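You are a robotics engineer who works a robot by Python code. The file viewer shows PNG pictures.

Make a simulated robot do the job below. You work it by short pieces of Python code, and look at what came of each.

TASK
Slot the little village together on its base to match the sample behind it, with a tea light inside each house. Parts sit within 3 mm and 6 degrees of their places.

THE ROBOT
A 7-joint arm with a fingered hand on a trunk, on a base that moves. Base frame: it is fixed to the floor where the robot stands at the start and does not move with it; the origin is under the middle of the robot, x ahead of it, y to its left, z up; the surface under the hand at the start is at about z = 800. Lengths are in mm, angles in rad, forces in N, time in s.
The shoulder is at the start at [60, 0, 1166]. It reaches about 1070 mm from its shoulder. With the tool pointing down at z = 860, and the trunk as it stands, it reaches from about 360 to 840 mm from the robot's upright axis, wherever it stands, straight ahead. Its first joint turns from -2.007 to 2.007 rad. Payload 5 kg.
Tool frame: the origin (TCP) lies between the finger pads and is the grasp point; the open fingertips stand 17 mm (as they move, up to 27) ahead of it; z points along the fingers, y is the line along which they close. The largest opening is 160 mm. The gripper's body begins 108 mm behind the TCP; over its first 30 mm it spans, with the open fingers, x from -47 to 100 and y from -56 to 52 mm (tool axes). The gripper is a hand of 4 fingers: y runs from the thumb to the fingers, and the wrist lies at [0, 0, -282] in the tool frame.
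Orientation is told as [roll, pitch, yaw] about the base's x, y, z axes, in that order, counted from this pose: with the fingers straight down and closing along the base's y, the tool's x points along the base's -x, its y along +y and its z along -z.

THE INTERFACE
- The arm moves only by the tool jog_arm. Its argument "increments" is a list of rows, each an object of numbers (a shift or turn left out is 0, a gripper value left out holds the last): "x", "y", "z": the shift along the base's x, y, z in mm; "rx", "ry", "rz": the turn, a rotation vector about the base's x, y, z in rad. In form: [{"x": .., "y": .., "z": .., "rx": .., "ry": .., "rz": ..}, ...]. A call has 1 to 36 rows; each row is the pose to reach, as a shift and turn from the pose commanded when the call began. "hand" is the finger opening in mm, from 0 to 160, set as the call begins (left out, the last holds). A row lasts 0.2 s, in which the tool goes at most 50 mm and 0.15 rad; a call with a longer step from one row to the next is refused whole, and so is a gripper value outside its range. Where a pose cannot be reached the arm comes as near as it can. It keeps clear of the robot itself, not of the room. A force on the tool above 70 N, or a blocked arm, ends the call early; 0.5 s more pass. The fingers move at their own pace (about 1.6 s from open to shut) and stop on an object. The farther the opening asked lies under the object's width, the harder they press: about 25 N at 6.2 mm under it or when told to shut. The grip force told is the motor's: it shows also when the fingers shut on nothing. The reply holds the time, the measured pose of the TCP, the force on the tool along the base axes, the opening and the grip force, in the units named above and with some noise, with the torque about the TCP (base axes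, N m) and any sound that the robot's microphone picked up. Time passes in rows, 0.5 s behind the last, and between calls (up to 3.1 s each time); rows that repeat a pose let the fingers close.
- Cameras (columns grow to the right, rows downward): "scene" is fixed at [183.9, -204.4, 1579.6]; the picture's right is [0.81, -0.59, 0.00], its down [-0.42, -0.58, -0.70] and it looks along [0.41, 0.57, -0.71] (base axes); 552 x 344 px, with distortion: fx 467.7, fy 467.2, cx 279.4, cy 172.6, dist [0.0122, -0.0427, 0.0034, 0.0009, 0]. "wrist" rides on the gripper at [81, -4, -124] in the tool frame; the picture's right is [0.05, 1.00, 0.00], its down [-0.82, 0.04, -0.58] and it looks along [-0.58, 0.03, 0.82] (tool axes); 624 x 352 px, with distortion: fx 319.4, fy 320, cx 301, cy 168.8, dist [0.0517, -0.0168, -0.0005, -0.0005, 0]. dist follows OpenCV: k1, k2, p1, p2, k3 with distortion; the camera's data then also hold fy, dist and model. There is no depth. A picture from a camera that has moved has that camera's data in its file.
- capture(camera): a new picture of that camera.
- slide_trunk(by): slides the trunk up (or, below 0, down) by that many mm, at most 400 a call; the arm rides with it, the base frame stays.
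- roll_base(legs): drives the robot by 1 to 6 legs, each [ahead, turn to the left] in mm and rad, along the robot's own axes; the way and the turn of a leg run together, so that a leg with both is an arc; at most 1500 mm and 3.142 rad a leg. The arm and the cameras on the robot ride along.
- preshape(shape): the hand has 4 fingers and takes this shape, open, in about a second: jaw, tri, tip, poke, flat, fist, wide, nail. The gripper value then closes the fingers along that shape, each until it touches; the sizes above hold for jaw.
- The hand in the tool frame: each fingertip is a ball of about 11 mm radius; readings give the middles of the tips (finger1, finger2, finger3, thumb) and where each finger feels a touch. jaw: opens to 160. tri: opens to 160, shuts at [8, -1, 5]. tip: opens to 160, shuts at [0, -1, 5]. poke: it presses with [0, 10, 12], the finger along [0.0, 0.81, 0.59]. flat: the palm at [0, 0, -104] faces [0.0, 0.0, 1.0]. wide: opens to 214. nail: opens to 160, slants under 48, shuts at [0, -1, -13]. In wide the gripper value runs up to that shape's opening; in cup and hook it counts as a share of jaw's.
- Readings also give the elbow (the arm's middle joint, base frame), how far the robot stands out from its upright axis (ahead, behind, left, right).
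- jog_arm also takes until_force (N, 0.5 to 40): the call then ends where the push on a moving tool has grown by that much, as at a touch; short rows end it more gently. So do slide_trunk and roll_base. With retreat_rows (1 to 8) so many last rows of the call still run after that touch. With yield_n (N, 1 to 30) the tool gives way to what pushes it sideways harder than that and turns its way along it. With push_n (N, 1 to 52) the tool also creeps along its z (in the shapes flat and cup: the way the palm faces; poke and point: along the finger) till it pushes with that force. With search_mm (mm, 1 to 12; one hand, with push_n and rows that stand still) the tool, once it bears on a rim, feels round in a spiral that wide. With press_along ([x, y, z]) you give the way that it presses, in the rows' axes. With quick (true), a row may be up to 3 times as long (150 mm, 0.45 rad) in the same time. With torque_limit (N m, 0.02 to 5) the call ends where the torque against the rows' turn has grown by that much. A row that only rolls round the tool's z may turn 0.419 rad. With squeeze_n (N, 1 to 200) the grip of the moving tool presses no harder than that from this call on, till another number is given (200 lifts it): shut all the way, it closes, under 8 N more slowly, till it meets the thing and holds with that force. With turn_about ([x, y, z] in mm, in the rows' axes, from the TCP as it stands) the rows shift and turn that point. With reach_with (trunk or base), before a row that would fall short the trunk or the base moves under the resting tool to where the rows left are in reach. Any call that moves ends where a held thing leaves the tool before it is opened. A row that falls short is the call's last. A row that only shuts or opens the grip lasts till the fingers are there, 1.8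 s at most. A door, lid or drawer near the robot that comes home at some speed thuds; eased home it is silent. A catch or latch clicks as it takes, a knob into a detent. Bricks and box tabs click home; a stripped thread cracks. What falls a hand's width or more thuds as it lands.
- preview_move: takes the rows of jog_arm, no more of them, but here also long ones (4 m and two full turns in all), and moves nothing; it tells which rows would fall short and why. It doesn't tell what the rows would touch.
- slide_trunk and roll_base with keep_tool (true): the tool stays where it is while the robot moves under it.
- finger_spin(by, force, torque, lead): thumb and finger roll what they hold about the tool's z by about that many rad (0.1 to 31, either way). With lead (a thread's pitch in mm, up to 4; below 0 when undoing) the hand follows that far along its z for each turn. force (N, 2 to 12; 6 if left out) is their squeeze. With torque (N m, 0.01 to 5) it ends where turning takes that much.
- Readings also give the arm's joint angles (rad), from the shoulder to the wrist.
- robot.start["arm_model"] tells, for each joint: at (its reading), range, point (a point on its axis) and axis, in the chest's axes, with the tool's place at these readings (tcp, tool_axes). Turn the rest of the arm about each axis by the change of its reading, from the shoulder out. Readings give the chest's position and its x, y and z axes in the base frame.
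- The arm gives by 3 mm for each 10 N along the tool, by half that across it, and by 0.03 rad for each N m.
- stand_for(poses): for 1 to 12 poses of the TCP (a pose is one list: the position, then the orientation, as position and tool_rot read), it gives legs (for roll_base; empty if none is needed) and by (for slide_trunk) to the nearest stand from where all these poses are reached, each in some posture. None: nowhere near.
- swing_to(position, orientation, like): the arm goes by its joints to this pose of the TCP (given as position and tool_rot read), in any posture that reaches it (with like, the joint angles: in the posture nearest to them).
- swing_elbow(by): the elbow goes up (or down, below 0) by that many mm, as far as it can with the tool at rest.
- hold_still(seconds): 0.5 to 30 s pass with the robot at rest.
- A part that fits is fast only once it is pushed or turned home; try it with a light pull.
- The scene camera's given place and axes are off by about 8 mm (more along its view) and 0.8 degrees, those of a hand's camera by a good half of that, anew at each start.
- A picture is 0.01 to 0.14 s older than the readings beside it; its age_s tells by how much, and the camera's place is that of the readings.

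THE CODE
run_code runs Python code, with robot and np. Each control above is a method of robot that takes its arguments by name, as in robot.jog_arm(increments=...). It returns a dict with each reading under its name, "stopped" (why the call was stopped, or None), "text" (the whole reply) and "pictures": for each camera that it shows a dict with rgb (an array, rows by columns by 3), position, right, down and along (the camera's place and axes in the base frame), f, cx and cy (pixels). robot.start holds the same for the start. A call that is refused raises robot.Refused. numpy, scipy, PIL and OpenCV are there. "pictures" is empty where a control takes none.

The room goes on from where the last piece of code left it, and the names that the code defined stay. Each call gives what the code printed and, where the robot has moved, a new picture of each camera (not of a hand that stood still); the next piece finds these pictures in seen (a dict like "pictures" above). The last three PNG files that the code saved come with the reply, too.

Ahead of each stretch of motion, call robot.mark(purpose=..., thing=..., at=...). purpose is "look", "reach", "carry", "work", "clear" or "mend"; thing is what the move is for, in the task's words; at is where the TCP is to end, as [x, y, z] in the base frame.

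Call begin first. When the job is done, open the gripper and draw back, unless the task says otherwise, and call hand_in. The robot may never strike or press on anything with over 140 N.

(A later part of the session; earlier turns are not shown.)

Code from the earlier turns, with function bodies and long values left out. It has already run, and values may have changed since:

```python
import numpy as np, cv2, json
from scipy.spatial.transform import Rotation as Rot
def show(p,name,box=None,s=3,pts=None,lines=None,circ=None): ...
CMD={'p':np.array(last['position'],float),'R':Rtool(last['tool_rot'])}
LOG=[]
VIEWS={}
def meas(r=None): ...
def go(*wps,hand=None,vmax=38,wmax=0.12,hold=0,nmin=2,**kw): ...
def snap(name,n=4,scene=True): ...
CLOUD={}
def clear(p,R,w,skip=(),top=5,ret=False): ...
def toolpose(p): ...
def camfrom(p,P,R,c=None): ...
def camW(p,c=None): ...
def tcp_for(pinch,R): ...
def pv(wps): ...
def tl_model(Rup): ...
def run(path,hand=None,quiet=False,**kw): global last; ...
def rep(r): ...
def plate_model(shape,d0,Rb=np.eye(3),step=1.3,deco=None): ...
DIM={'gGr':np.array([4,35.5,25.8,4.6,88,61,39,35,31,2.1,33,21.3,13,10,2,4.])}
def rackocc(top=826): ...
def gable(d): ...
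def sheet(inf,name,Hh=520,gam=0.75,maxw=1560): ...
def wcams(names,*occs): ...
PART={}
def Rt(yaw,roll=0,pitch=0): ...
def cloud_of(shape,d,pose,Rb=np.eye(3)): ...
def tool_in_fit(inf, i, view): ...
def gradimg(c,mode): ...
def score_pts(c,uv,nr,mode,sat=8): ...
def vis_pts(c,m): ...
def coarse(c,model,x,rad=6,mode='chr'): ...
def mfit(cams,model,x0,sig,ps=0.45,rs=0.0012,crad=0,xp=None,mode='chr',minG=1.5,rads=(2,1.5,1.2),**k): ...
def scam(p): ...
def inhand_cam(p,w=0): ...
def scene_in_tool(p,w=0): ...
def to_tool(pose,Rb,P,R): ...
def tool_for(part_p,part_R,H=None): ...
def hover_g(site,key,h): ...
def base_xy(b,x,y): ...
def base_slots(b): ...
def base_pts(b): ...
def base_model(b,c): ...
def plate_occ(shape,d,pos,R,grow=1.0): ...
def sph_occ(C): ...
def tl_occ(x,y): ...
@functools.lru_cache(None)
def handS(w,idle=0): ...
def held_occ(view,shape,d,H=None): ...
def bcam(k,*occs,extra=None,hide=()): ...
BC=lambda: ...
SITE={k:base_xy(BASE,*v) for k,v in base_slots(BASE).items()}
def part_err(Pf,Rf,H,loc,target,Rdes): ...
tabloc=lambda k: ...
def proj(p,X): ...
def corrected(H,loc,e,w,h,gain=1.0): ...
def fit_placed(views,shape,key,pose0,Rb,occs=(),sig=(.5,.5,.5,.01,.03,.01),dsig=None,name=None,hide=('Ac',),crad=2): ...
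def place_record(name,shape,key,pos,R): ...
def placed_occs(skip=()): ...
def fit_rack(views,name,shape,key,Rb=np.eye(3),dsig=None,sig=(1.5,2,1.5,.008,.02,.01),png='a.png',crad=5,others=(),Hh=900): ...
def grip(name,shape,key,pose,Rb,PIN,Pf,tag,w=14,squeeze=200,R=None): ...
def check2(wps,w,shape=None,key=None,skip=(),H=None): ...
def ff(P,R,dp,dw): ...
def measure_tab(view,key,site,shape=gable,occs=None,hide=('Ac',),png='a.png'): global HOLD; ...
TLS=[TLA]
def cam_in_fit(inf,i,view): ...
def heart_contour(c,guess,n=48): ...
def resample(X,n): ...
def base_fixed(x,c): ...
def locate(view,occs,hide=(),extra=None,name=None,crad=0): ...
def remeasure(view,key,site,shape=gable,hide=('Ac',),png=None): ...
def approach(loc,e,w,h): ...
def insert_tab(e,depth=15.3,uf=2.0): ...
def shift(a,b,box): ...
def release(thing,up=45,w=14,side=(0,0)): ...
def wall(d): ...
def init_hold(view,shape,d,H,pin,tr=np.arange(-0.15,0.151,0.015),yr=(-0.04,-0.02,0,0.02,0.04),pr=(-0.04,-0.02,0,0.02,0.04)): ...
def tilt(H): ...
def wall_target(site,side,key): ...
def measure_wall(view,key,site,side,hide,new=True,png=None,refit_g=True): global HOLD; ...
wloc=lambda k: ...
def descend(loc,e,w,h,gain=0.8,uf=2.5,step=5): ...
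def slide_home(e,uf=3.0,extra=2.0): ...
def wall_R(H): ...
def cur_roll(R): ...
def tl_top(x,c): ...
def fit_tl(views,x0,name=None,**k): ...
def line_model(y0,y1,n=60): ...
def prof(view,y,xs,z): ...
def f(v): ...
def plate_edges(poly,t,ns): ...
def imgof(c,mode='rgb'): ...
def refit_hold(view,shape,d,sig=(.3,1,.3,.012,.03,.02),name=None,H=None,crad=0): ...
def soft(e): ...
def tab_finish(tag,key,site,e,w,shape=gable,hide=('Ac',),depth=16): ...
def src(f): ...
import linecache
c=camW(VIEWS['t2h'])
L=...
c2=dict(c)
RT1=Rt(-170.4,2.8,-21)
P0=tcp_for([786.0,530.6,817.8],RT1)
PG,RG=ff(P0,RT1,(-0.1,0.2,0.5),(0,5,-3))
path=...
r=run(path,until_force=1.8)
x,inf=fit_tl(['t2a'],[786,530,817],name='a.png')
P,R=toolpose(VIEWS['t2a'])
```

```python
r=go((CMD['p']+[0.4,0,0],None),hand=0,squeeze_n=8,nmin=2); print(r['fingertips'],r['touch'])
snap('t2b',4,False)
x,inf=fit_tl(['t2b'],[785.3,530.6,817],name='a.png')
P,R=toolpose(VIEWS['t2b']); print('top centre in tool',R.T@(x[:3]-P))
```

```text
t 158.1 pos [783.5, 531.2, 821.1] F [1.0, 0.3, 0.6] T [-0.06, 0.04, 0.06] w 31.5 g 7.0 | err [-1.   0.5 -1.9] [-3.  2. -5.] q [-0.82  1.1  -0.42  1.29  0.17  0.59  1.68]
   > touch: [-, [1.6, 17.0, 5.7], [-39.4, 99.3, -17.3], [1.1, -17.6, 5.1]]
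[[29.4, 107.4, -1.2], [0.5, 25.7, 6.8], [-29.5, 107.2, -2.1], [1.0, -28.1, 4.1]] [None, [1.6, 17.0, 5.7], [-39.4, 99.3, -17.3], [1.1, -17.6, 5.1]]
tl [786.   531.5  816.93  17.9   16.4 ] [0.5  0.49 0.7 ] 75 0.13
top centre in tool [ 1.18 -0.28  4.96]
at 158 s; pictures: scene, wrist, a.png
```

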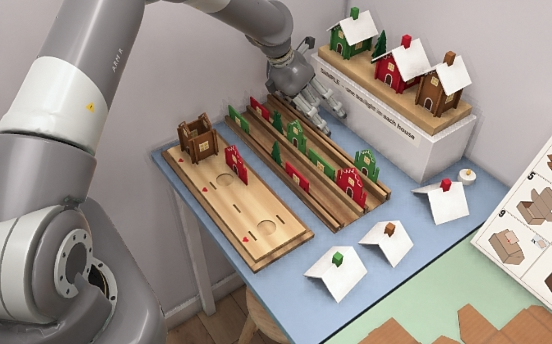

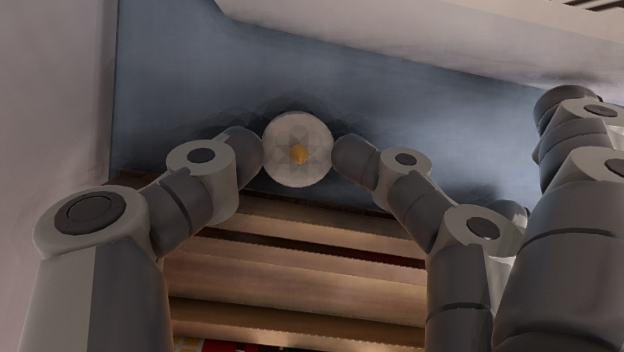

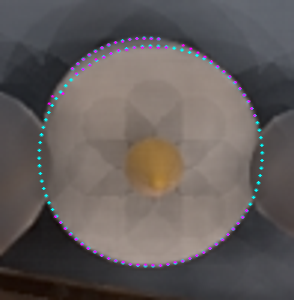

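```python
TLH={'p':R.T@(x[:3]-P),'R':R.T@np.eye(3)}   # top centre / upright axes in tool
Rg=R.copy()
for dy in (-10,0,5,10,15,20,25,30,40):
    Rp=Rot.from_euler('z',np.radians(dy)).as_matrix()@Rg
    Pp=np.array([*SITE['Bc'][:2],837.5])-Rp@TLH['p']
    print(dy,np.round(Pp,1),clear(Pp,Rp,32,top=4),'| open',clear(Pp,Rp,44,top=3), '| up', min(clear(Pp+[0,0,h],Rp,44,ret=True,skip=('base',)) for h in (10,20,30,40,50,60,70,80,90)))
```

```text
-10 [486.3 426.6 841.7] [(-4.0, 'A1', 'thumb'), (0.2, 'base', 'tipT'), (2.8, 'Aw-', 'thumb'), (10.0, 'frame', 'tipT')] | open [(-7.5, 'A1', 'thumb'), (-0.7, 'Aw-', 'thumb'), (-0.1, 'base', 'tipT')] | up -4.1
0 [486.3 426.1 841.7] [(0.2, 'base', 'tipT'), (1.0, 'A1', 'thumb'), (7.4, 'Aw-', 'thumb'), (10.0, 'frame', 'tipT')] | open [(-1.8, 'A1', 'thumb'), (-0.1, 'base', 'tipT'), (4.1, 'Aw-', 'thumb')] | up 0.6
5 [486.4 425.9 841.7] [(0.2, 'base', 'tipT'), (5.6, 'A1', 'thumb'), (10.0, 'frame', 'tipT'), (10.5, 'Aw-', 'thumb')] | open [(-0.1, 'base', 'tipT'), (3.5, 'A1', 'thumb'), (7.5, 'Aw-', 'thumb')] | up 5.3
10 [486.5 425.6 841.7] [(0.2, 'base', 'tipT'), (9.8, 'B2', 'tipF'), (10.0, 'frame', 'tipT'), (10.9, 'A1', 'thumb')] | open [(-0.1, 'base', 'tipT'), (7.9, 'B2', 'tipF'), (9.4, 'A1', 'thumb')] | up 7.9
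15 [486.6 425.4 841.7] [(0.2, 'base', 'tipT'), (6.7, 'B2', 'fing'), (10.0, 'frame', 'tipT'), (16.5, 'A1', 'thumb')] | open [(-0.1, 'base', 'tipT'), (5.0, 'B2', 'tipF'), (9.7, 'frame', 'tipT')] | up 5.0
20 [486.7 425.2 841.7] [(0.2, 'base', 'tipT'), (3.1, 'B2', 'fing'), (10.0, 'frame', 'tipT'), (22.0, 'table', 'tipT')] | open [(-0.1, 'base', 'tipT'), (0.8, 'B2', 'fing'), (9.7, 'frame', 'tipT')] | up 0.8
25 [486.8 425.  841.7] [(-0.5, 'B2', 'fing'), (0.2, 'base', 'tipT'), (10.0, 'frame', 'tipT'), (22.0, 'table', 'tipT')] | open [(-3.5, 'B2', 'fing'), (-0.1, 'base', 'tipT'), (9.7, 'frame', 'tipT')] | up -3.5
30 [487.  424.8 841.7] [(-3.8, 'B2', 'fing'), (0.2, 'base', 'tipT'), (10.0, 'frame', 'tipT'), (22.0, 'table', 'tipT')] | open [(-7.7, 'B2', 'fing'), (-0.1, 'base', 'tipT'), (9.7, 'frame', 'tipT')] | up -7.6
40 [487.3 424.4 841.7] [(-10.8, 'B2', 'fing'), (0.2, 'base', 'tipT'), (10.0, 'frame', 'tipT'), (17.0, 'wRdN', 'idleC')] | open [(-10.5, 'B2', 'fing'), (-0.1, 'base', 'tipT'), (9.7, 'frame', 'tipT')] | up -10.3
at 158 s; pictures: none, as the robot has not moved
```

```python
Rp=Rot.from_euler('z',np.radians(10)).as_matrix()@Rg
Pp=np.array([*SITE['Bc'][:2],837.5])-Rp@TLH['p']
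tlpts=np.array([[18*np.cos(a),18*np.sin(a),z] for a in np.arange(0,6.28,0.3) for z in (0,-16.5)])
P=CMD['p'].copy()
wps=[(P+[0,0,14],None),(P+[-3,0,45],None),(P+[-25,-5,95],None),([660,485,962],Rot.from_euler('z',np.radians(6)).as_matrix()@Rg),([520,432,958],Rp),(Pp+[0,0,85],Rp),(Pp+[0,0,45],Rp),(Pp+[0,0,16],Rp)]
check2(wps,32,tlpts,H=TLH,skip=('rail3','table','ped'))
pv(wps[1:] if False else [(w_[0],w_[1] if w_[1] is not None else CMD['R']) for w_ in wps])
```

```text
clear: [('part:table', (5.7, [784, 531, 826])), ('B2', (9.8, 'tipF', [486, 426, 881])), ('part:B2', (10.0, [489, 426, 935])), ('part:rackfloor', (11.6, [784, 531, 826])), ('part:rail3', (11.7, [784, 531, 849]))]
every row is in reach
fingertips at the last pose, as now bent (base frame): [[546.0, 334.0, 874.0], [496.0, 402.0, 852.0], [493.0, 315.0, 853.0], [478.0, 452.0, 852.0]]
at 158 s; pictures: scene, wrist
```

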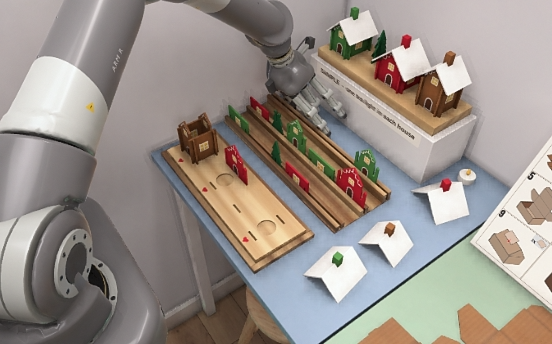

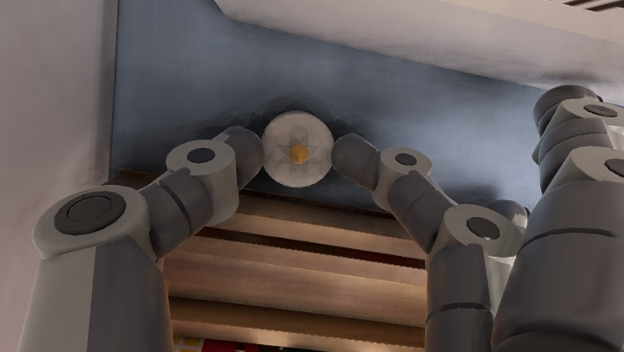

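```python
robot.mark(purpose='carry',thing='tea light',at=Pp.tolist())
r=go(*wps[:3],vmax=16); print(r['touch'])
if not r['stopped'] and r['width']>28:
    snap('t2c',2,False)
    wps2=wps[3:5]+[(Pp+[-2,0,85],Rp),(Pp+[-1.5,0,45],Rp),(Pp+[0,0,17],Rp)]
    r=go(*wps2,vmax=30); print(r['touch'])
    snap('t2d',6,True)
```

```text
t 160.3 pos [758.6, 525.6, 918.0] F [0.0, 0.3, 0.7] T [0.02, 0.01, 0.02] w 30.3 g 3.5 | err [-0.9 -0.1  0. ] [-2.  1. -5.] q [-0.89  0.9  -0.48  1.42  0.12  0.68  1.65]
   > touch: [-, [0.5, 16.6, 7.1], -, [0.7, -18.4, 6.2]]
[None, [0.5, 16.6, 7.1], None, [0.7, -18.4, 6.2]]
t 163.8 pos [487.3, 426.8, 858.2] F [-0.5, 0.2, -0.6] T [0.0, 0.0, -0.01] w 31.3 g 3.0 | err [ 0.8  1.2 -0.5] [ 0.  9. -6.] q [-1.09  0.53 -0.38  2.38  0.22 -0.06  1.84]
   > touch: [-, [-0.1, 16.7, 7.2], -, [1.0, -18.0, 5.5]]
[None, [-0.1, 16.7, 7.2], None, [1.0, -18.0, 5.5]]
at 164 s; pictures: scene, wrist
```

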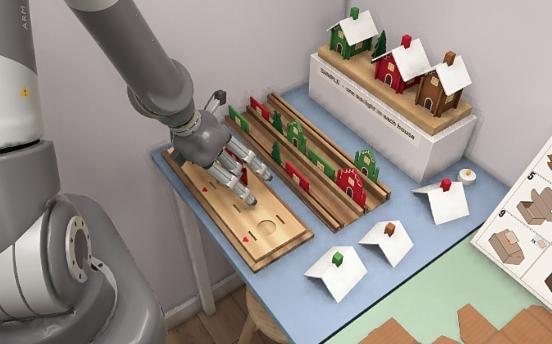

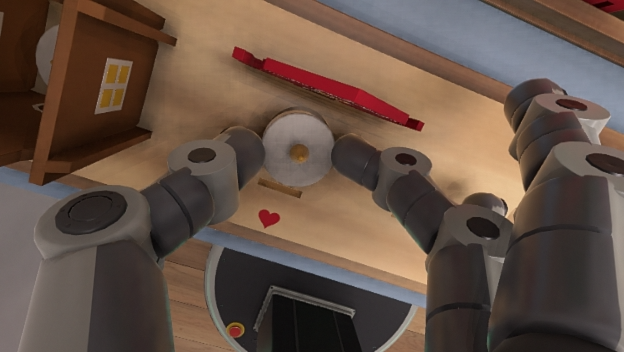

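```python
def tl_inhand(view,H,png=None):
    c=inhand_cam(VIEWS[view],32); md=tl_model(H['R'])
    x,sd,inf=mfit([c],md,np.r_[H['p'],17.9,16.5,0,0],[1,1,.6,0,0,.05,.05],mode='rgb',minG=2,rads=(3,2,1.5))
    print('tl in hand',np.round(x,3),np.round(sd,3),inf['n'],round(inf['mad'],2))
    if png: sheet(inf,png,400)
    return {'p':x[:3].copy(),'R':Rot.from_rotvec(H['R']@[x[5],x[6],0]).as_matrix()@H['R']}
H2=tl_inhand('t2d',TLH,'a.png')
P,R=toolpose(VIEWS['t2d']); q=P+R@H2['p']
occ=sph_occ([[q[0],q[1],q[2]-8,21]])
Pf,Rf,inf=locate('t2d',TLS+placed_occs()+[occ],('Ac',),name='b.png'); print(inf['n'],inf['mad'],Pf-P)
e,w=part_err(Pf,Rf,H2,[0,0,-16.5],SITE['Bc'],np.eye(3))
c=camfrom(VIEWS['t2d'],Pf,Rf)
show(c,'c.png',(220,70,380,240),6,lines=[proj(c,SITE['Bc']+19.1*np.c_[np.cos(np.linspace(0,6.283,40)),np.sin(np.linspace(0,6.283,40)),np.zeros(40)])])
```

```text
tl in hand [ 0.65 -0.05  5.73 17.9  16.5   0.01 -0.04] [0.13 0.07 0.22 0.   0.   0.01 0.01] 87 0.13
115 0.07125753029616251 [-0.1   0.45  0.03]
error of the mating point [-0.25  1.92 13.41] rot mrad [ 13.3 -26.6 168.5] | cmd-tool [ 0.5  -2.01  1.47]
at 164 s; pictures: a.png, b.png, c.png
```

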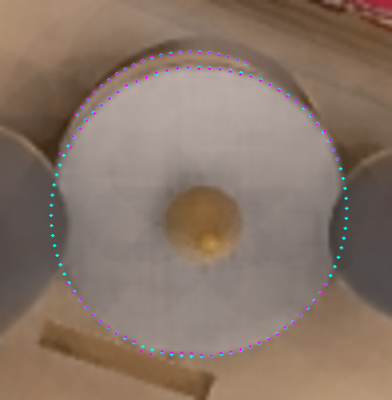

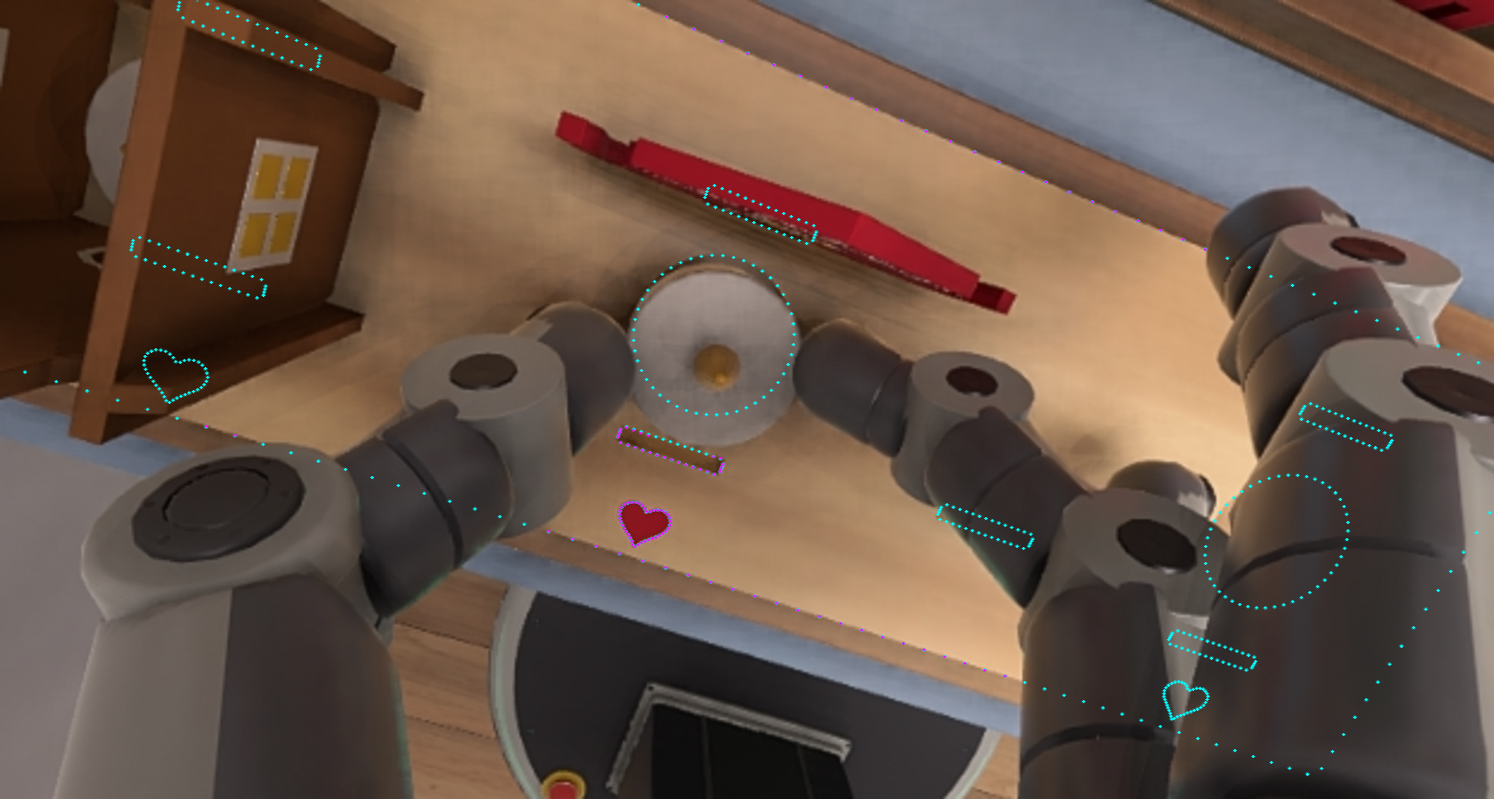

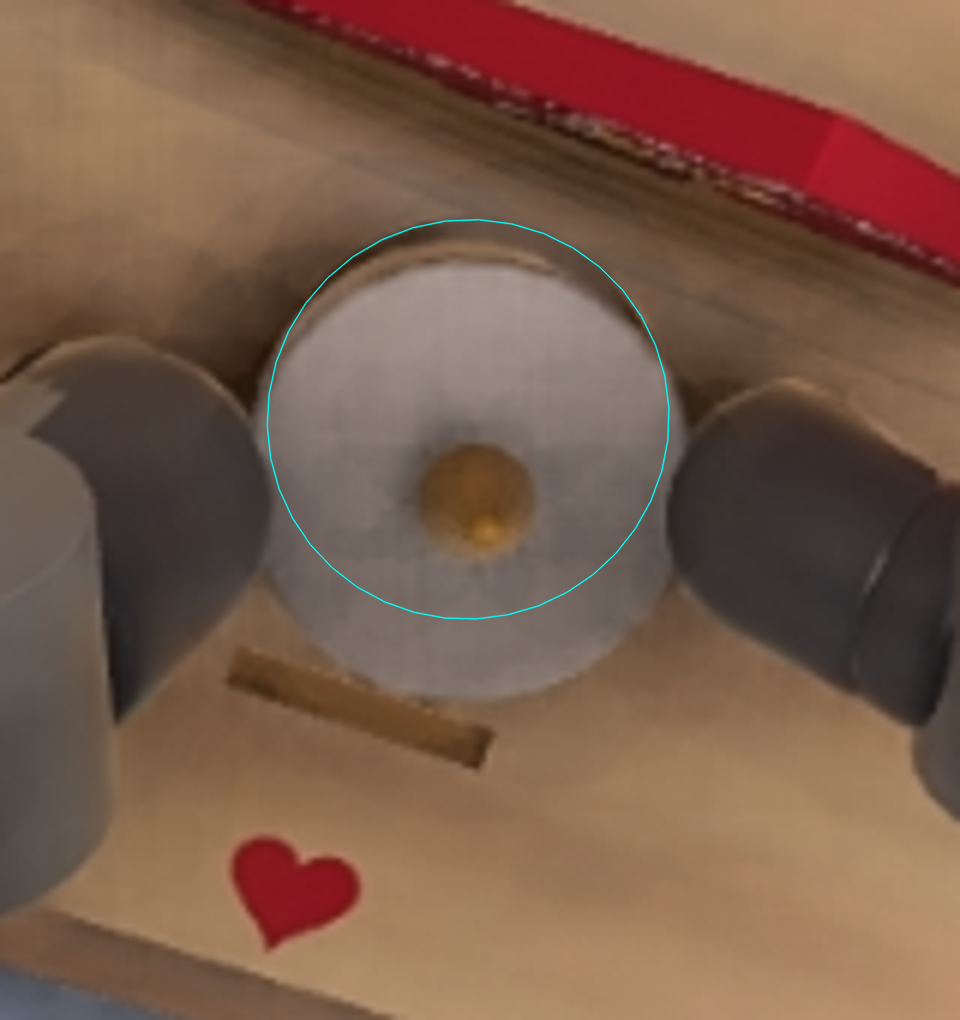

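```python
P=CMD['p'].copy(); R=CMD['R']; d=np.array([0.2,-1.7,0])
r=run([(P+d*0.6+[0,0,-4],R),(P+d+[0,0,-8],R),(P+d+[0,0,-10.3],R),(P+d+[0,0,-11],R)])
snap('t2e',6,False)
H2=tl_inhand('t2e',H2)
P,R=toolpose(VIEWS['t2e']); q=P+R@H2['p']; occ=sph_occ([[q[0],q[1],q[2]-8,21]])
Pf,Rf,inf=locate('t2e',TLS+placed_occs()+[occ],('Ac',)); print(inf['n'],inf['mad'],Pf-P)
e,w=part_err(Pf,Rf,H2,[0,0,-16.5],SITE['Bc'],np.eye(3))
if np.hypot(*e[:2])<1.3:
    P=CMD['p'].copy(); R=CMD['R']; s_=soft(e)
    r=run([(P+[-s_[0],-s_[1],-z],R) for z in np.arange(1.0,e[2]+3.1,1.0)],until_force=2.0); print(r['touch'])
    snap('t2f',6,False)
    H3=tl_inhand('t2f',H2,'a.png')
    P,R=toolpose(VIEWS['t2f']); q=P+R@H3['p']; occ=sph_occ([[q[0],q[1],q[2]-8,21]])
    Pf,Rf,inf=locate('t2f',TLS+placed_occs()+[occ],('Ac',)); e,w=part_err(Pf,Rf,H3,[0,0,-16.5],SITE['Bc'],np.eye(3))
```

```text
t 164.8 pos [484.8, 424.5, 846.2] F [-0.1, -0.3, -0.6] T [-0.05, -0.01, 0.0] w 31.0 g 3.5 | err [-1.9  0.6 -1.5] [-2.  9. -5.] q [-1.06  0.56 -0.35  2.38  0.22 -0.09  1.84]
   > touch: [-, [0.0, 17.9, 7.1], -, [1.0, -16.5, 4.9]]
tl in hand [ 0.45  0.02  6.26 17.9  16.5   0.01  0.01] [0.13 0.07 0.21 0.   0.   0.01 0.01] 86 0.14
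135 0.09271456897738098 [1.94 1.1  0.56]
error of the mating point [ 0.01 -0.24  2.37] rot mrad [ 22.9 -19.8 169.2] | cmd-tool [ 0.36 -1.5   0.96]
t 166.4 pos [486.0, 424.6, 843.7] F [0.7, -0.5, -0.1] T [0.01, -0.03, 0.0] w 31.0 g 3.0 | err [-0.7  0.5  0. ] [ 3. 10. -5.] q [-1.05  0.56 -0.35  2.38  0.22 -0.1   1.85]
   > touch: [-, [0.4, 17.8, 7.7], -, [-1.2, -19.7, 8.5]]
   > stopped in row 5: the force on the tool changed by as much as was asked; the commanded pose now lies on the row's line, as far along as the tool got
[None, [0.4, 17.8, 7.7], None, [-1.2, -19.7, 8.5]]
tl in hand [ 0.41  0.13  6.4  17.9  16.5   0.    0.01] [0.13 0.07 0.21 0.   0.   0.01 0.01] 86 0.11
error of the mating point [-0.27  0.21 -0.73] rot mrad [ 28.7  -7.8 168.7] | cmd-tool [ 0.47 -1.84 -0.08]
at 166 s; pictures: scene, wrist, a.png
```

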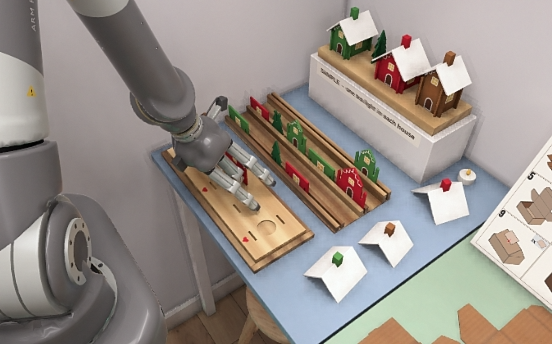

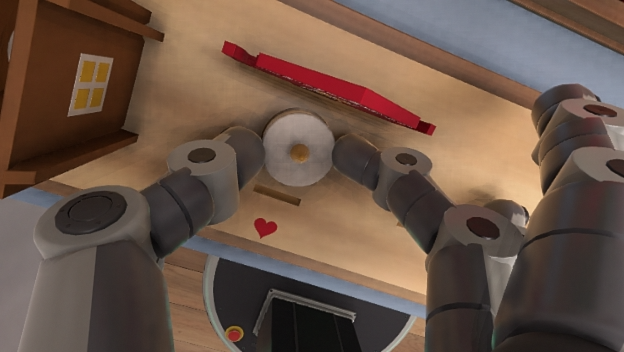

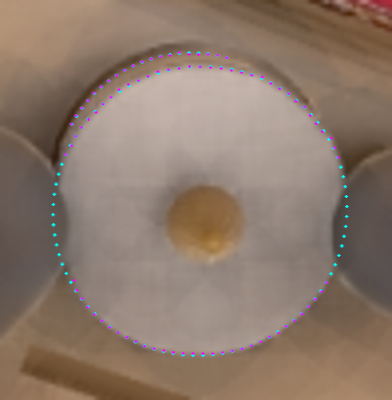

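```python
r=release('tea light',90,44)
snap('t2g',6,True)
cs=wcams(['t2g'],*placed_occs())
x,sd,inf=mfit(cs,tl_top,np.r_[489.2,426.65,837.3,17.9,16.5,0,0],[2,2,1,0,0,0,0],crad=3,mode='rgb',minG=2,rads=(3,2,1.5)); sheet(inf,'a.png',400)
Pf,Rf,inf=locate('t2g',TLS+placed_occs()+[tl_occ(489.2,426.65)],('Ac','Bc')); P,R=toolpose(VIEWS['t2g'])
print(x[:3], 'in base fit frame', Pf+Rf@R.T@(x[:3]-P))
```

```text
t 169.3 pos [485.8, 424.4, 931.9] F [-0.3, 0.7, 0.4] T [-0.03, -0.01, -0.02] w 43.4 g 0.1 | err [-0.9  0.3 -1.8] [ 2. 10. -4.] q [-1.34  0.35 -0.66  2.4   0.13  0.18  1.77]
[487.93 425.12 834.12] in base fit frame [489.15 426.21 835.07]
at 169 s; pictures: scene, wrist, a.png
```

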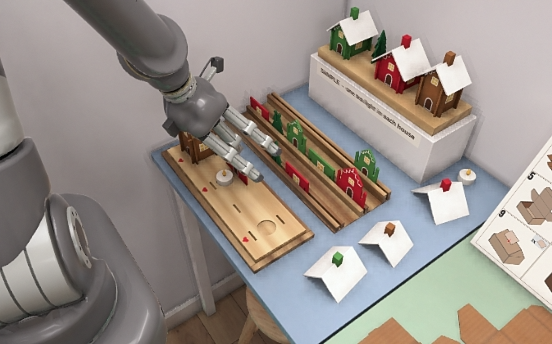

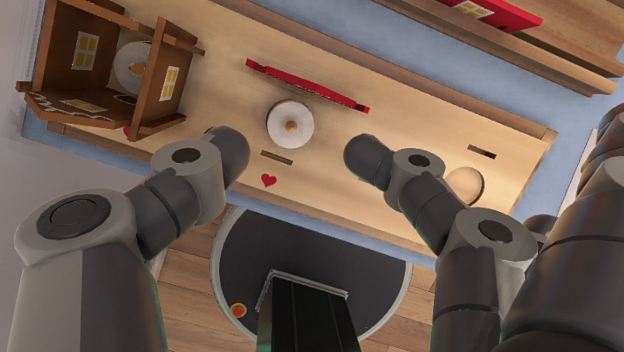

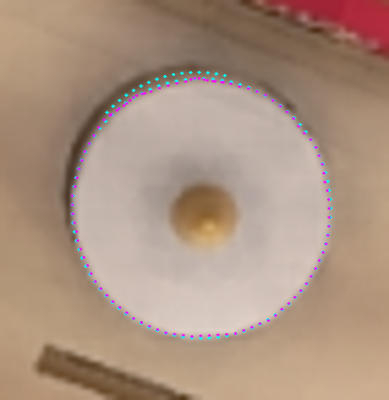

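```python
TLS.append(tl_occ(489.2,426.65)); CLOUD['tlB']=CLOUD['tlA']-CLOUD['tlA'].mean(0)*[1,1,0]+[489.2,426.65,0]
ks=[k for k in linecache.cache if k.startswith('code')]
print(ks[-30:])
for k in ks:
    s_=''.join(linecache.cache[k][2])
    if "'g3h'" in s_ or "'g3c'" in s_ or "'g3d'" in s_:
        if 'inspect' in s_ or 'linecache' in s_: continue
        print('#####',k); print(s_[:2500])
```

```text
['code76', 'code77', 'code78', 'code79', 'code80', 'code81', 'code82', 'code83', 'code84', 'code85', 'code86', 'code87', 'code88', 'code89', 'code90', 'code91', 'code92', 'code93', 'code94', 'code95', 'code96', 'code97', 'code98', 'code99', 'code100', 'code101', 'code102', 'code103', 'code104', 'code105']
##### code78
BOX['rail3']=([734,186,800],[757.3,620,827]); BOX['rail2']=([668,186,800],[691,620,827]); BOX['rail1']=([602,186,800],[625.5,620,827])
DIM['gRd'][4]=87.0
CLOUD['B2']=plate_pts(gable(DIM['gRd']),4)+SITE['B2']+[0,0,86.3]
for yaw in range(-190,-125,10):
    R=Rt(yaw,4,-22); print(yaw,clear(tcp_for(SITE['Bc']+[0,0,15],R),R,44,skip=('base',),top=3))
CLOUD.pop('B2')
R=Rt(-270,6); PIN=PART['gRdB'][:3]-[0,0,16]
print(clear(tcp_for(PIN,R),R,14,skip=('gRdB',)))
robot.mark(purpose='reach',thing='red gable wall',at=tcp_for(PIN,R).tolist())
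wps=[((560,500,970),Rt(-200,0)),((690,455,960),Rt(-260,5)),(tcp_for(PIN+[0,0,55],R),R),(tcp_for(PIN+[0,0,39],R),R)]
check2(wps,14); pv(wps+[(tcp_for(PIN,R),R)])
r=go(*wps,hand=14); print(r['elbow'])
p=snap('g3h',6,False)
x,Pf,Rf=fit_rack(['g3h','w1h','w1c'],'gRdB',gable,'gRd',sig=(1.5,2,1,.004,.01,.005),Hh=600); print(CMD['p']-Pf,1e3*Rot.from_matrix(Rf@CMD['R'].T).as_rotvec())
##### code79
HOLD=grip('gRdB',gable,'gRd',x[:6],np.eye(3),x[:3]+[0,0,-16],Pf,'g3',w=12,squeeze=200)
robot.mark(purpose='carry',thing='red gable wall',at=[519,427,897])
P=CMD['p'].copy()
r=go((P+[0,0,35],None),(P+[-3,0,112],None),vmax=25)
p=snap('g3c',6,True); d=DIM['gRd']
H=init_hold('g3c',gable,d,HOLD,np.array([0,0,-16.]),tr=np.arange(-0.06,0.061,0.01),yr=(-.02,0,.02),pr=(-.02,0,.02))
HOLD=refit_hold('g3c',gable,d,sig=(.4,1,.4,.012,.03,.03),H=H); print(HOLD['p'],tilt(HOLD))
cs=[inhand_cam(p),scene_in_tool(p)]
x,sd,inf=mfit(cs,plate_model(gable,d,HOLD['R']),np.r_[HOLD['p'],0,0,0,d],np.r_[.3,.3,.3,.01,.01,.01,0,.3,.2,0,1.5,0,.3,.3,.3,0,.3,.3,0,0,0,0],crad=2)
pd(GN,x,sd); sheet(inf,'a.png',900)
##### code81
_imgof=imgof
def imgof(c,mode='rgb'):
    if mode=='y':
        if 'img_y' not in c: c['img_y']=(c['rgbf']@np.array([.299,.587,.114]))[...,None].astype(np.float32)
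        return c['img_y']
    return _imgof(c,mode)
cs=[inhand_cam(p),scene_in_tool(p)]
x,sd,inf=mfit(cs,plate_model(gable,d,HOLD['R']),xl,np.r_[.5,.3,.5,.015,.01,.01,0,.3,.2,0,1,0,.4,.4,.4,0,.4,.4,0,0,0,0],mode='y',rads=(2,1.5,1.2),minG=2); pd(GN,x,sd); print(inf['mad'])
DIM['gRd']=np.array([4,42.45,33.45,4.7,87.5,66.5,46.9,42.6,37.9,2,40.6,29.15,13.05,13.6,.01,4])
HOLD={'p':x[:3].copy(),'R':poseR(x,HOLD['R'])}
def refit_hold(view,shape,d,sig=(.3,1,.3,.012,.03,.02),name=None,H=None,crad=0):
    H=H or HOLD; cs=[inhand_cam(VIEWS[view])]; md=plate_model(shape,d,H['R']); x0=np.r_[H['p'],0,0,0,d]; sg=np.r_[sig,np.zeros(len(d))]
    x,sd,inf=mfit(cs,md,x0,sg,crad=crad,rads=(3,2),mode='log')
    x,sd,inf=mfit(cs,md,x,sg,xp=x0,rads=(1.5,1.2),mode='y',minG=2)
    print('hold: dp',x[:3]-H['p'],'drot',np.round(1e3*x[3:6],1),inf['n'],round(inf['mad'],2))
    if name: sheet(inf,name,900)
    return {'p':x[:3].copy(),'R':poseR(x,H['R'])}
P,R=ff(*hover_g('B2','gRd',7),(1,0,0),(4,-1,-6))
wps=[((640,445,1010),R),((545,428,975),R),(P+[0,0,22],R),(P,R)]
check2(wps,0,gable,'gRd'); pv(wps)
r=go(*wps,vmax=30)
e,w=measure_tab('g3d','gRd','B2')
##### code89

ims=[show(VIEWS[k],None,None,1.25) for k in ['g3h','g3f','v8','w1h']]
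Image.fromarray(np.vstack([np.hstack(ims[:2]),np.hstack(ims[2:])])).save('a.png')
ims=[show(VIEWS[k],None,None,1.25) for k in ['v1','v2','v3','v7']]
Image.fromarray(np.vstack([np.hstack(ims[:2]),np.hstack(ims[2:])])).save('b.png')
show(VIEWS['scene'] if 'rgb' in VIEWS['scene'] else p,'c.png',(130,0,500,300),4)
at 169 s; pictures: none, as the robot has not moved
```

```python
R=Rt(-270,6); PIN=PART['gRdM'][:3]-[0,0,16]
print(clear(tcp_for(PIN,R),R,14,skip=('gRdM',)), clear(tcp_for(PIN,R),R,0,skip=('gRdM',)))
wps=[((530,385,965),Rt(-190,4,-14)),((640,270,965),Rt(-255,5,-3)),(tcp_for(PIN+[0,0,55],R),R),(tcp_for(PIN+[0,0,39],R),R)]
m=check2(wps,14); check2(wps[:1],44); pv(wps+[(tcp_for(PIN,R),R)])
if m>5:
    robot.mark(purpose='reach',thing='red gable wall',at=tcp_for(PIN,R).tolist())
    r=go(*wps,hand=14)
    p=snap('g4h',6,True)
    x,Pf,Rf=fit_rack(['g4h'],'gRdM',gable,'gRd',sig=(1.5,2,.7,.004,.015,.01),Hh=700); print(CMD['p']-Pf,1e3*Rot.from_matrix(Rf@CMD['R'].T).as_rotvec())
```

```text
[(23.6, 'gGrB', 'thumb'), (48.0, 'rail2', 'tipT'), (56.1, 'rail3', 'tipT'), (63.3, 'rail1', 'tipF'), (69.4, 'rackfloor', 'tipT')] [(26.3, 'gGrB', 'thumb'), (47.7, 'rail2', 'tipT'), (60.6, 'rail3', 'tipT'), (64.0, 'rail1', 'idleS'), (70.1, 'rackfloor', 'tipT')]
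clear: [('gRdM', (15.5, 'tipT', [680, 231, 934])), ('B2', (26.0, 'tipT', [503, 410, 950])), ('gGrB', (44.5, 'tipT', [680, 231, 934])), ('rail2', (86.5, 'tipT', [680, 231, 934])), ('rail3', (91.4, 'tipT', [680, 231, 934]))]
clear: [('B2', (25.7, 'tipT', [511, 402, 951])), ('A1', (49.5, 'tipT', [488, 423, 935])), ('Aw-', (52.6, 'tipT', [488, 423, 935])), ('A2', (54.8, 'tipT', [488, 423, 935])), ('base', (93.1, 'tipT', [488, 423, 935]))]
every row is in reach
fingertips at the last pose, as now bent (base frame): [[557.0, 201.0, 923.0], [647.0, 231.0, 892.0], [560.0, 261.0, 921.0], [714.0, 231.0, 888.0]]
t 173.6 pos [679.5, 232.1, 933.5] F [0.2, -0.2, 0.8] T [0.01, 0.0, 0.02] w 14.1 g 0.0 | err [-0.8  1.5 -0.7] [ 5. -1. -7.] q [-0.73  0.91 -0.93  1.63  0.4   1.35  2.34]
gRdM [679.35 232.11 906.9 ] rot [ -2. -21.   3.] sd [0.48 0.54 0.54] 272 0.37 nuis [[-0.0, 0.1, 0.3]]
[ 1.32 -1.11  0.72] [ 5.34 -0.5  -6.49]
at 174 s; pictures: scene, wrist, a.png
```

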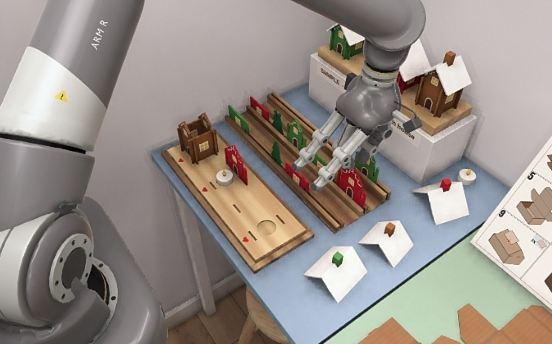

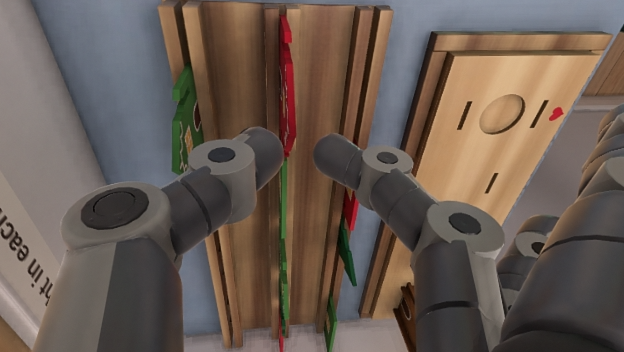

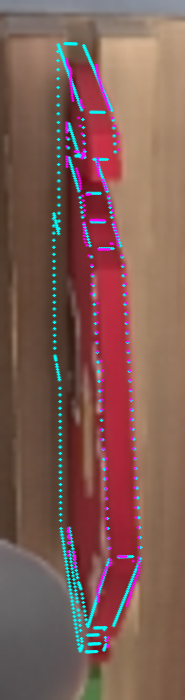

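```python
d=DIM['gRd']
for dy in (-2,0,2,4,6):
    cs=wcams(['g4h'],rackocc()); x0=np.r_[PART['gRdM']+[0,dy,0,0,0,0],d]
    x,sd,inf=mfit(cs,plate_model(gable,d),x0,np.r_[1.5,2,.7,.004,.015,.01,np.zeros(len(d))],mode='log',rads=(3,2,1.5))
    print(dy,np.round(x[:3],2),np.round(1e3*x[3:6]),inf['n'],round(inf['mad'],2))
    if dy==4: sheet(inf,'a.png',900); x4=x; inf4=inf
show(VIEWS['g4h'],'b.png',(255,5,320,175),6)
```

```text
-2 [679.58 228.89 905.54] [  3. -27.   0.] 308 0.48
0 [679.39 231.28 907.11] [ -2. -27.  -2.] 275 0.4
2 [679.4  231.42 907.13] [ -3. -26.  -1.] 274 0.39
4 [679.4  235.07 906.22] [ 3.  0. -1.] 307 0.16
6 [679.4  235.13 906.33] [ 3. -4. -7.] 300 0.17
at 174 s; pictures: a.png, b.png
```

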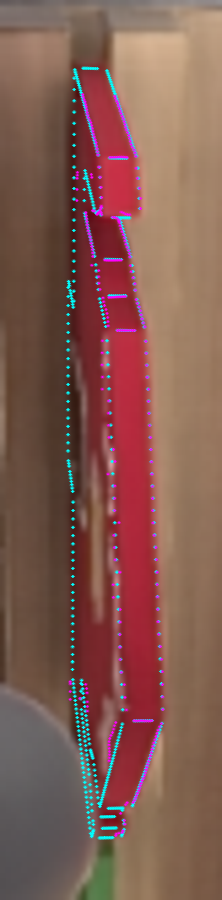

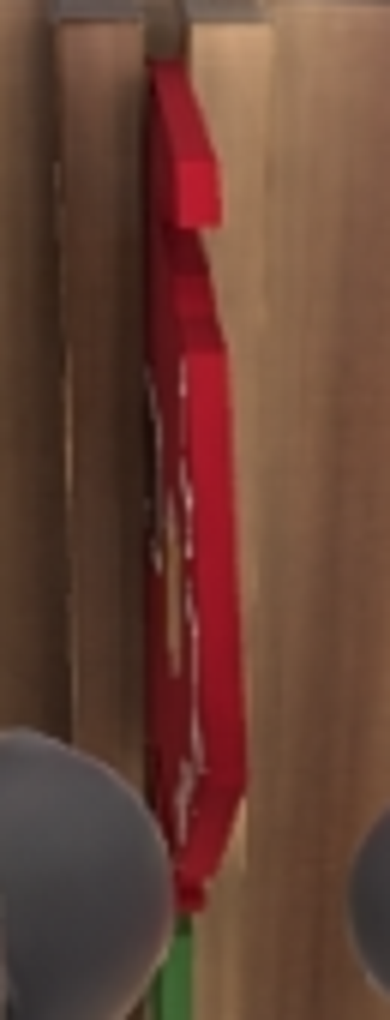

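```python
x=x4; Pf,Rf=tool_in_fit(inf4,0,'g4h'); PART['gRdM']=x[:6].copy(); print(CMD['p']-Pf)
HOLD=grip('gRdM',gable,'gRd',x[:6],np.eye(3),x[:3]+[0,0,-16],Pf,'g4',w=12,squeeze=200)
robot.mark(purpose='carry',thing='red gable wall',at=[461,426,897])
P=CMD['p'].copy()
r=go((P+[0,0,35],None),(P+[-4,2,95],None),vmax=25)
p=snap('g4c',6,True); d=DIM['gRd']
H=init_hold('g4c',gable,d,HOLD,np.array([0,0,-16.]),tr=np.arange(-0.06,0.061,0.01),yr=(-.02,0,.02),pr=(-.02,0,.02))
HOLD=refit_hold('g4c',gable,d,sig=(.4,1,.4,.012,.03,.03),H=H,name='a.png'); print(HOLD['p'],tilt(HOLD))
```

```text
[ 1.31 -1.15  0.45]
pinch point in tool [0.09 0.36 4.85] 379 0.24
t 176.6 pos [680.7, 234.8, 895.7] F [-0.7, -1.0, 0.3] T [0.0, 0.03, 0.04] w 0.4 g 25.0 | err [-0.5  0.9  0.2] [ 6. -2. -5.] q [-0.72  0.97 -0.9   1.63  0.47  1.28  2.34]
   > mean force: [-0.02, 0.0, -0.11]
   > touch: [-, [0.1, 2.5, 5.6], -, [-0.2, -1.6, 3.6]]
[[30.5, 100.2, 1.6], [0.2, 9.4, 5.7], [-30.7, 102.8, 1.5], [0.0, -10.3, 2.6]]
t 178.3 pos [677.0, 237.1, 989.9] F [-0.7, 0.1, 0.2] T [-0.04, -0.01, -0.04] w 0.4 g 25.0 | err [-0.2  1.2 -0.6] [ 4. -3. -5.] q [-0.77  0.83 -0.98  1.61  0.3   1.44  2.35]
   > touch: [-, [-0.4, 2.0, 5.1], -, [-0.2, -1.4, 4.1]]
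init 0.625 [-0.5  0. ] [-0.01  0.    0.  ]
hold: dp [ 0.2   0.08 -0.54] drot [-2.3 -2.3 -1.7] 433 0.18
[  0.16   2.05 -11.58] [ 6.77 -0.56 -0.38]
at 178 s; pictures: scene, wrist, a.png
```

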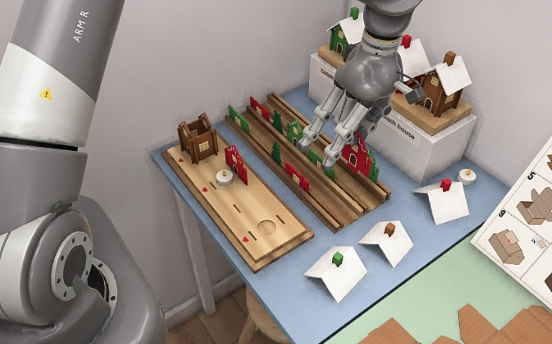

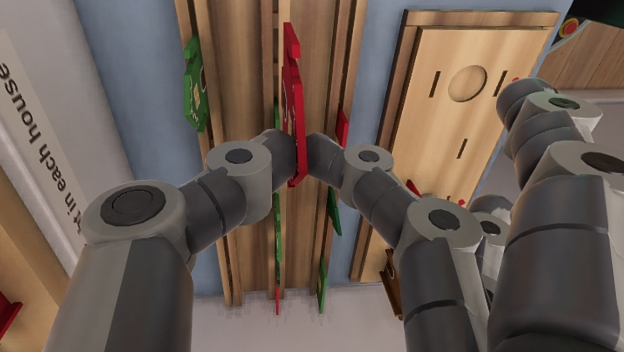

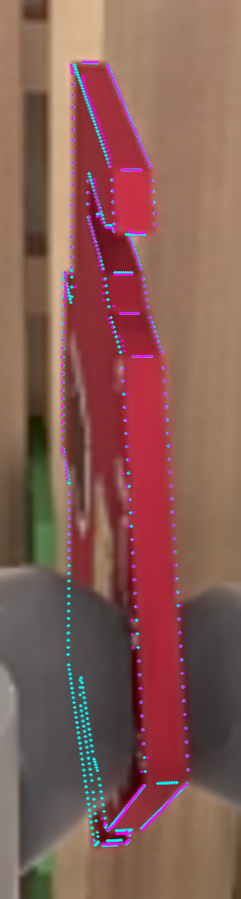

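```python
P,R=ff(*hover_g('B1','gRd',7),(1,0,0),(4,-1,-6))
wps=[((570,275,992),R),((475,360,975),R),(P+[0,-8,28],R),(P+[0,0,12],R),(P,R)]
m=check2(wps,0,gable,'gRd'); pv(wps)
if m>5:
    r=go(*wps,vmax=30)
    e,w=measure_tab('g4d','gRd','B1',hide=('Ac','Bc'))
```

```text
clear: [('part:base', (7.3, [461, 427, 919])), ('part:tlB', (9.0, [461, 427, 927])), ('part:frame', (17.1, [461, 427, 919])), ('B2', (28.3, 'thumb', [461, 427, 919])), ('part:table', (29.1, [461, 427, 919]))]
every row is in reach
fingertips at the last pose, as now bent (base frame): [[365.0, 397.0, 925.0], [450.0, 427.0, 914.0], [358.0, 457.0, 929.0], [471.0, 427.0, 914.0]]
t 181.4 pos [460.1, 427.9, 916.5] F [0.1, 0.3, -0.8] T [-0.01, -0.01, 0.02] w 0.3 g 24.9 | err [-0.7  1.1 -2.1] [ 0.  3. -9.] q [-1.44  0.71 -1.01  2.1   0.56  1.1   2.74]
   > touch: [-, [-0.4, 1.4, 4.8], -, [-0.2, -1.7, 4.3]]
hold: dp [-0.16 -0.02 -0.19] drot [-2.2 -3.5 -2.3] 437 0.18
base fit 123 0.1 [ 0.97  0.97 -0.59]
error of the mating point [-0.18 -0.3   6.47] rot mrad [-6.6  1.9 -4.8] | cmd-tool [ 1.09 -0.15  0.73]
at 181 s; pictures: scene, wrist, a.png
```

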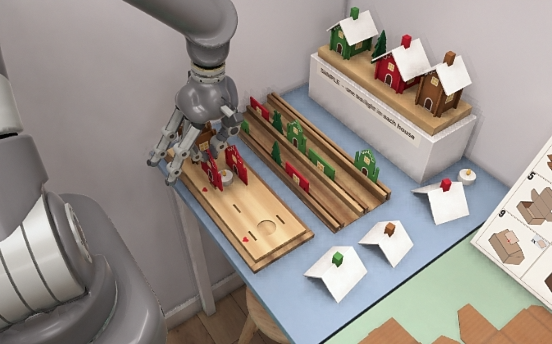

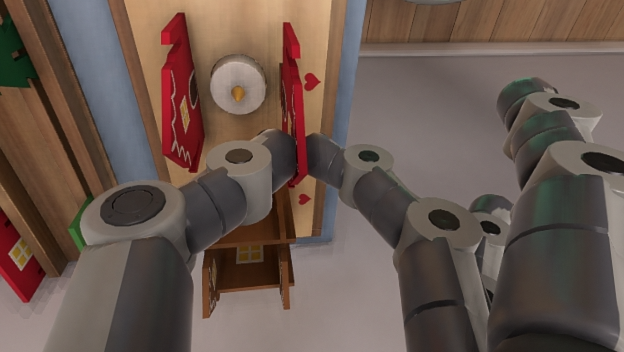

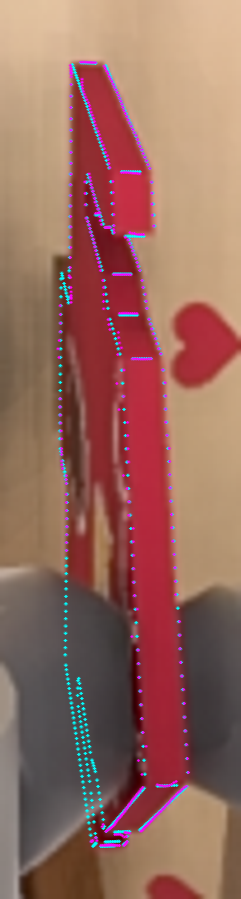

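```python
d_,e,w=tab_finish('g4','gRd','B1',e,w,hide=('Ac','Bc'))
```

```text
t 182.4 pos [460.7, 427.0, 913.3] F [0.1, -0.4, 0.1] T [-0.01, 0.0, 0.01] w 0.3 g 24.7 | err [-0.2  0.3 -0.4] [ 4. -2. -9.] q [-1.43  0.71 -1.    2.11  0.58  1.08  2.73]
   > touch: [-, [-0.4, 2.5, 5.0], -, [-0.3, -2.0, 4.5]]
hold: dp [ 0.04 -0.01 -0.07] drot [0.6 0.7 0.5] 449 0.19
base fit 123 0.08 [ 0.66  0.67 -0.19]
error of the mating point [0.44 0.21 2.53] rot mrad [ 2.1 -2.3 -4.1] | cmd-tool [ 0.95 -0.06 -0.13]
t 185.1 pos [459.2, 426.2, 897.7] F [-0.7, 0.6, 0.1] T [0.01, 0.02, 0.02] w 0.4 g 24.7 | err [-1.5 -0.4  0. ] [ 4. -2. -9.] q [-1.41  0.74 -0.97  2.11  0.63  1.05  2.71]
   > touch: [-, [-0.1, 2.1, 4.9], -, [0.2, -1.7, 4.9]]
   > stopped in row 11: the force on the tool changed by as much as was asked; the commanded pose now lies on the row's line, as far along as the tool got
tab depth 13.46
hold: dp [-0.02 -0.06 -0.16] drot [-2.3  5.3 -0.2] 435 0.18
base fit 119 0.11 [-0.21  0.11 -0.11]
error of the mating point [  0.1    0.17 -13.92] rot mrad [-0.1  1.6 -4.7] | cmd-tool [ 0.75 -0.33  0.48]
at 185 s; pictures: scene, wrist
```

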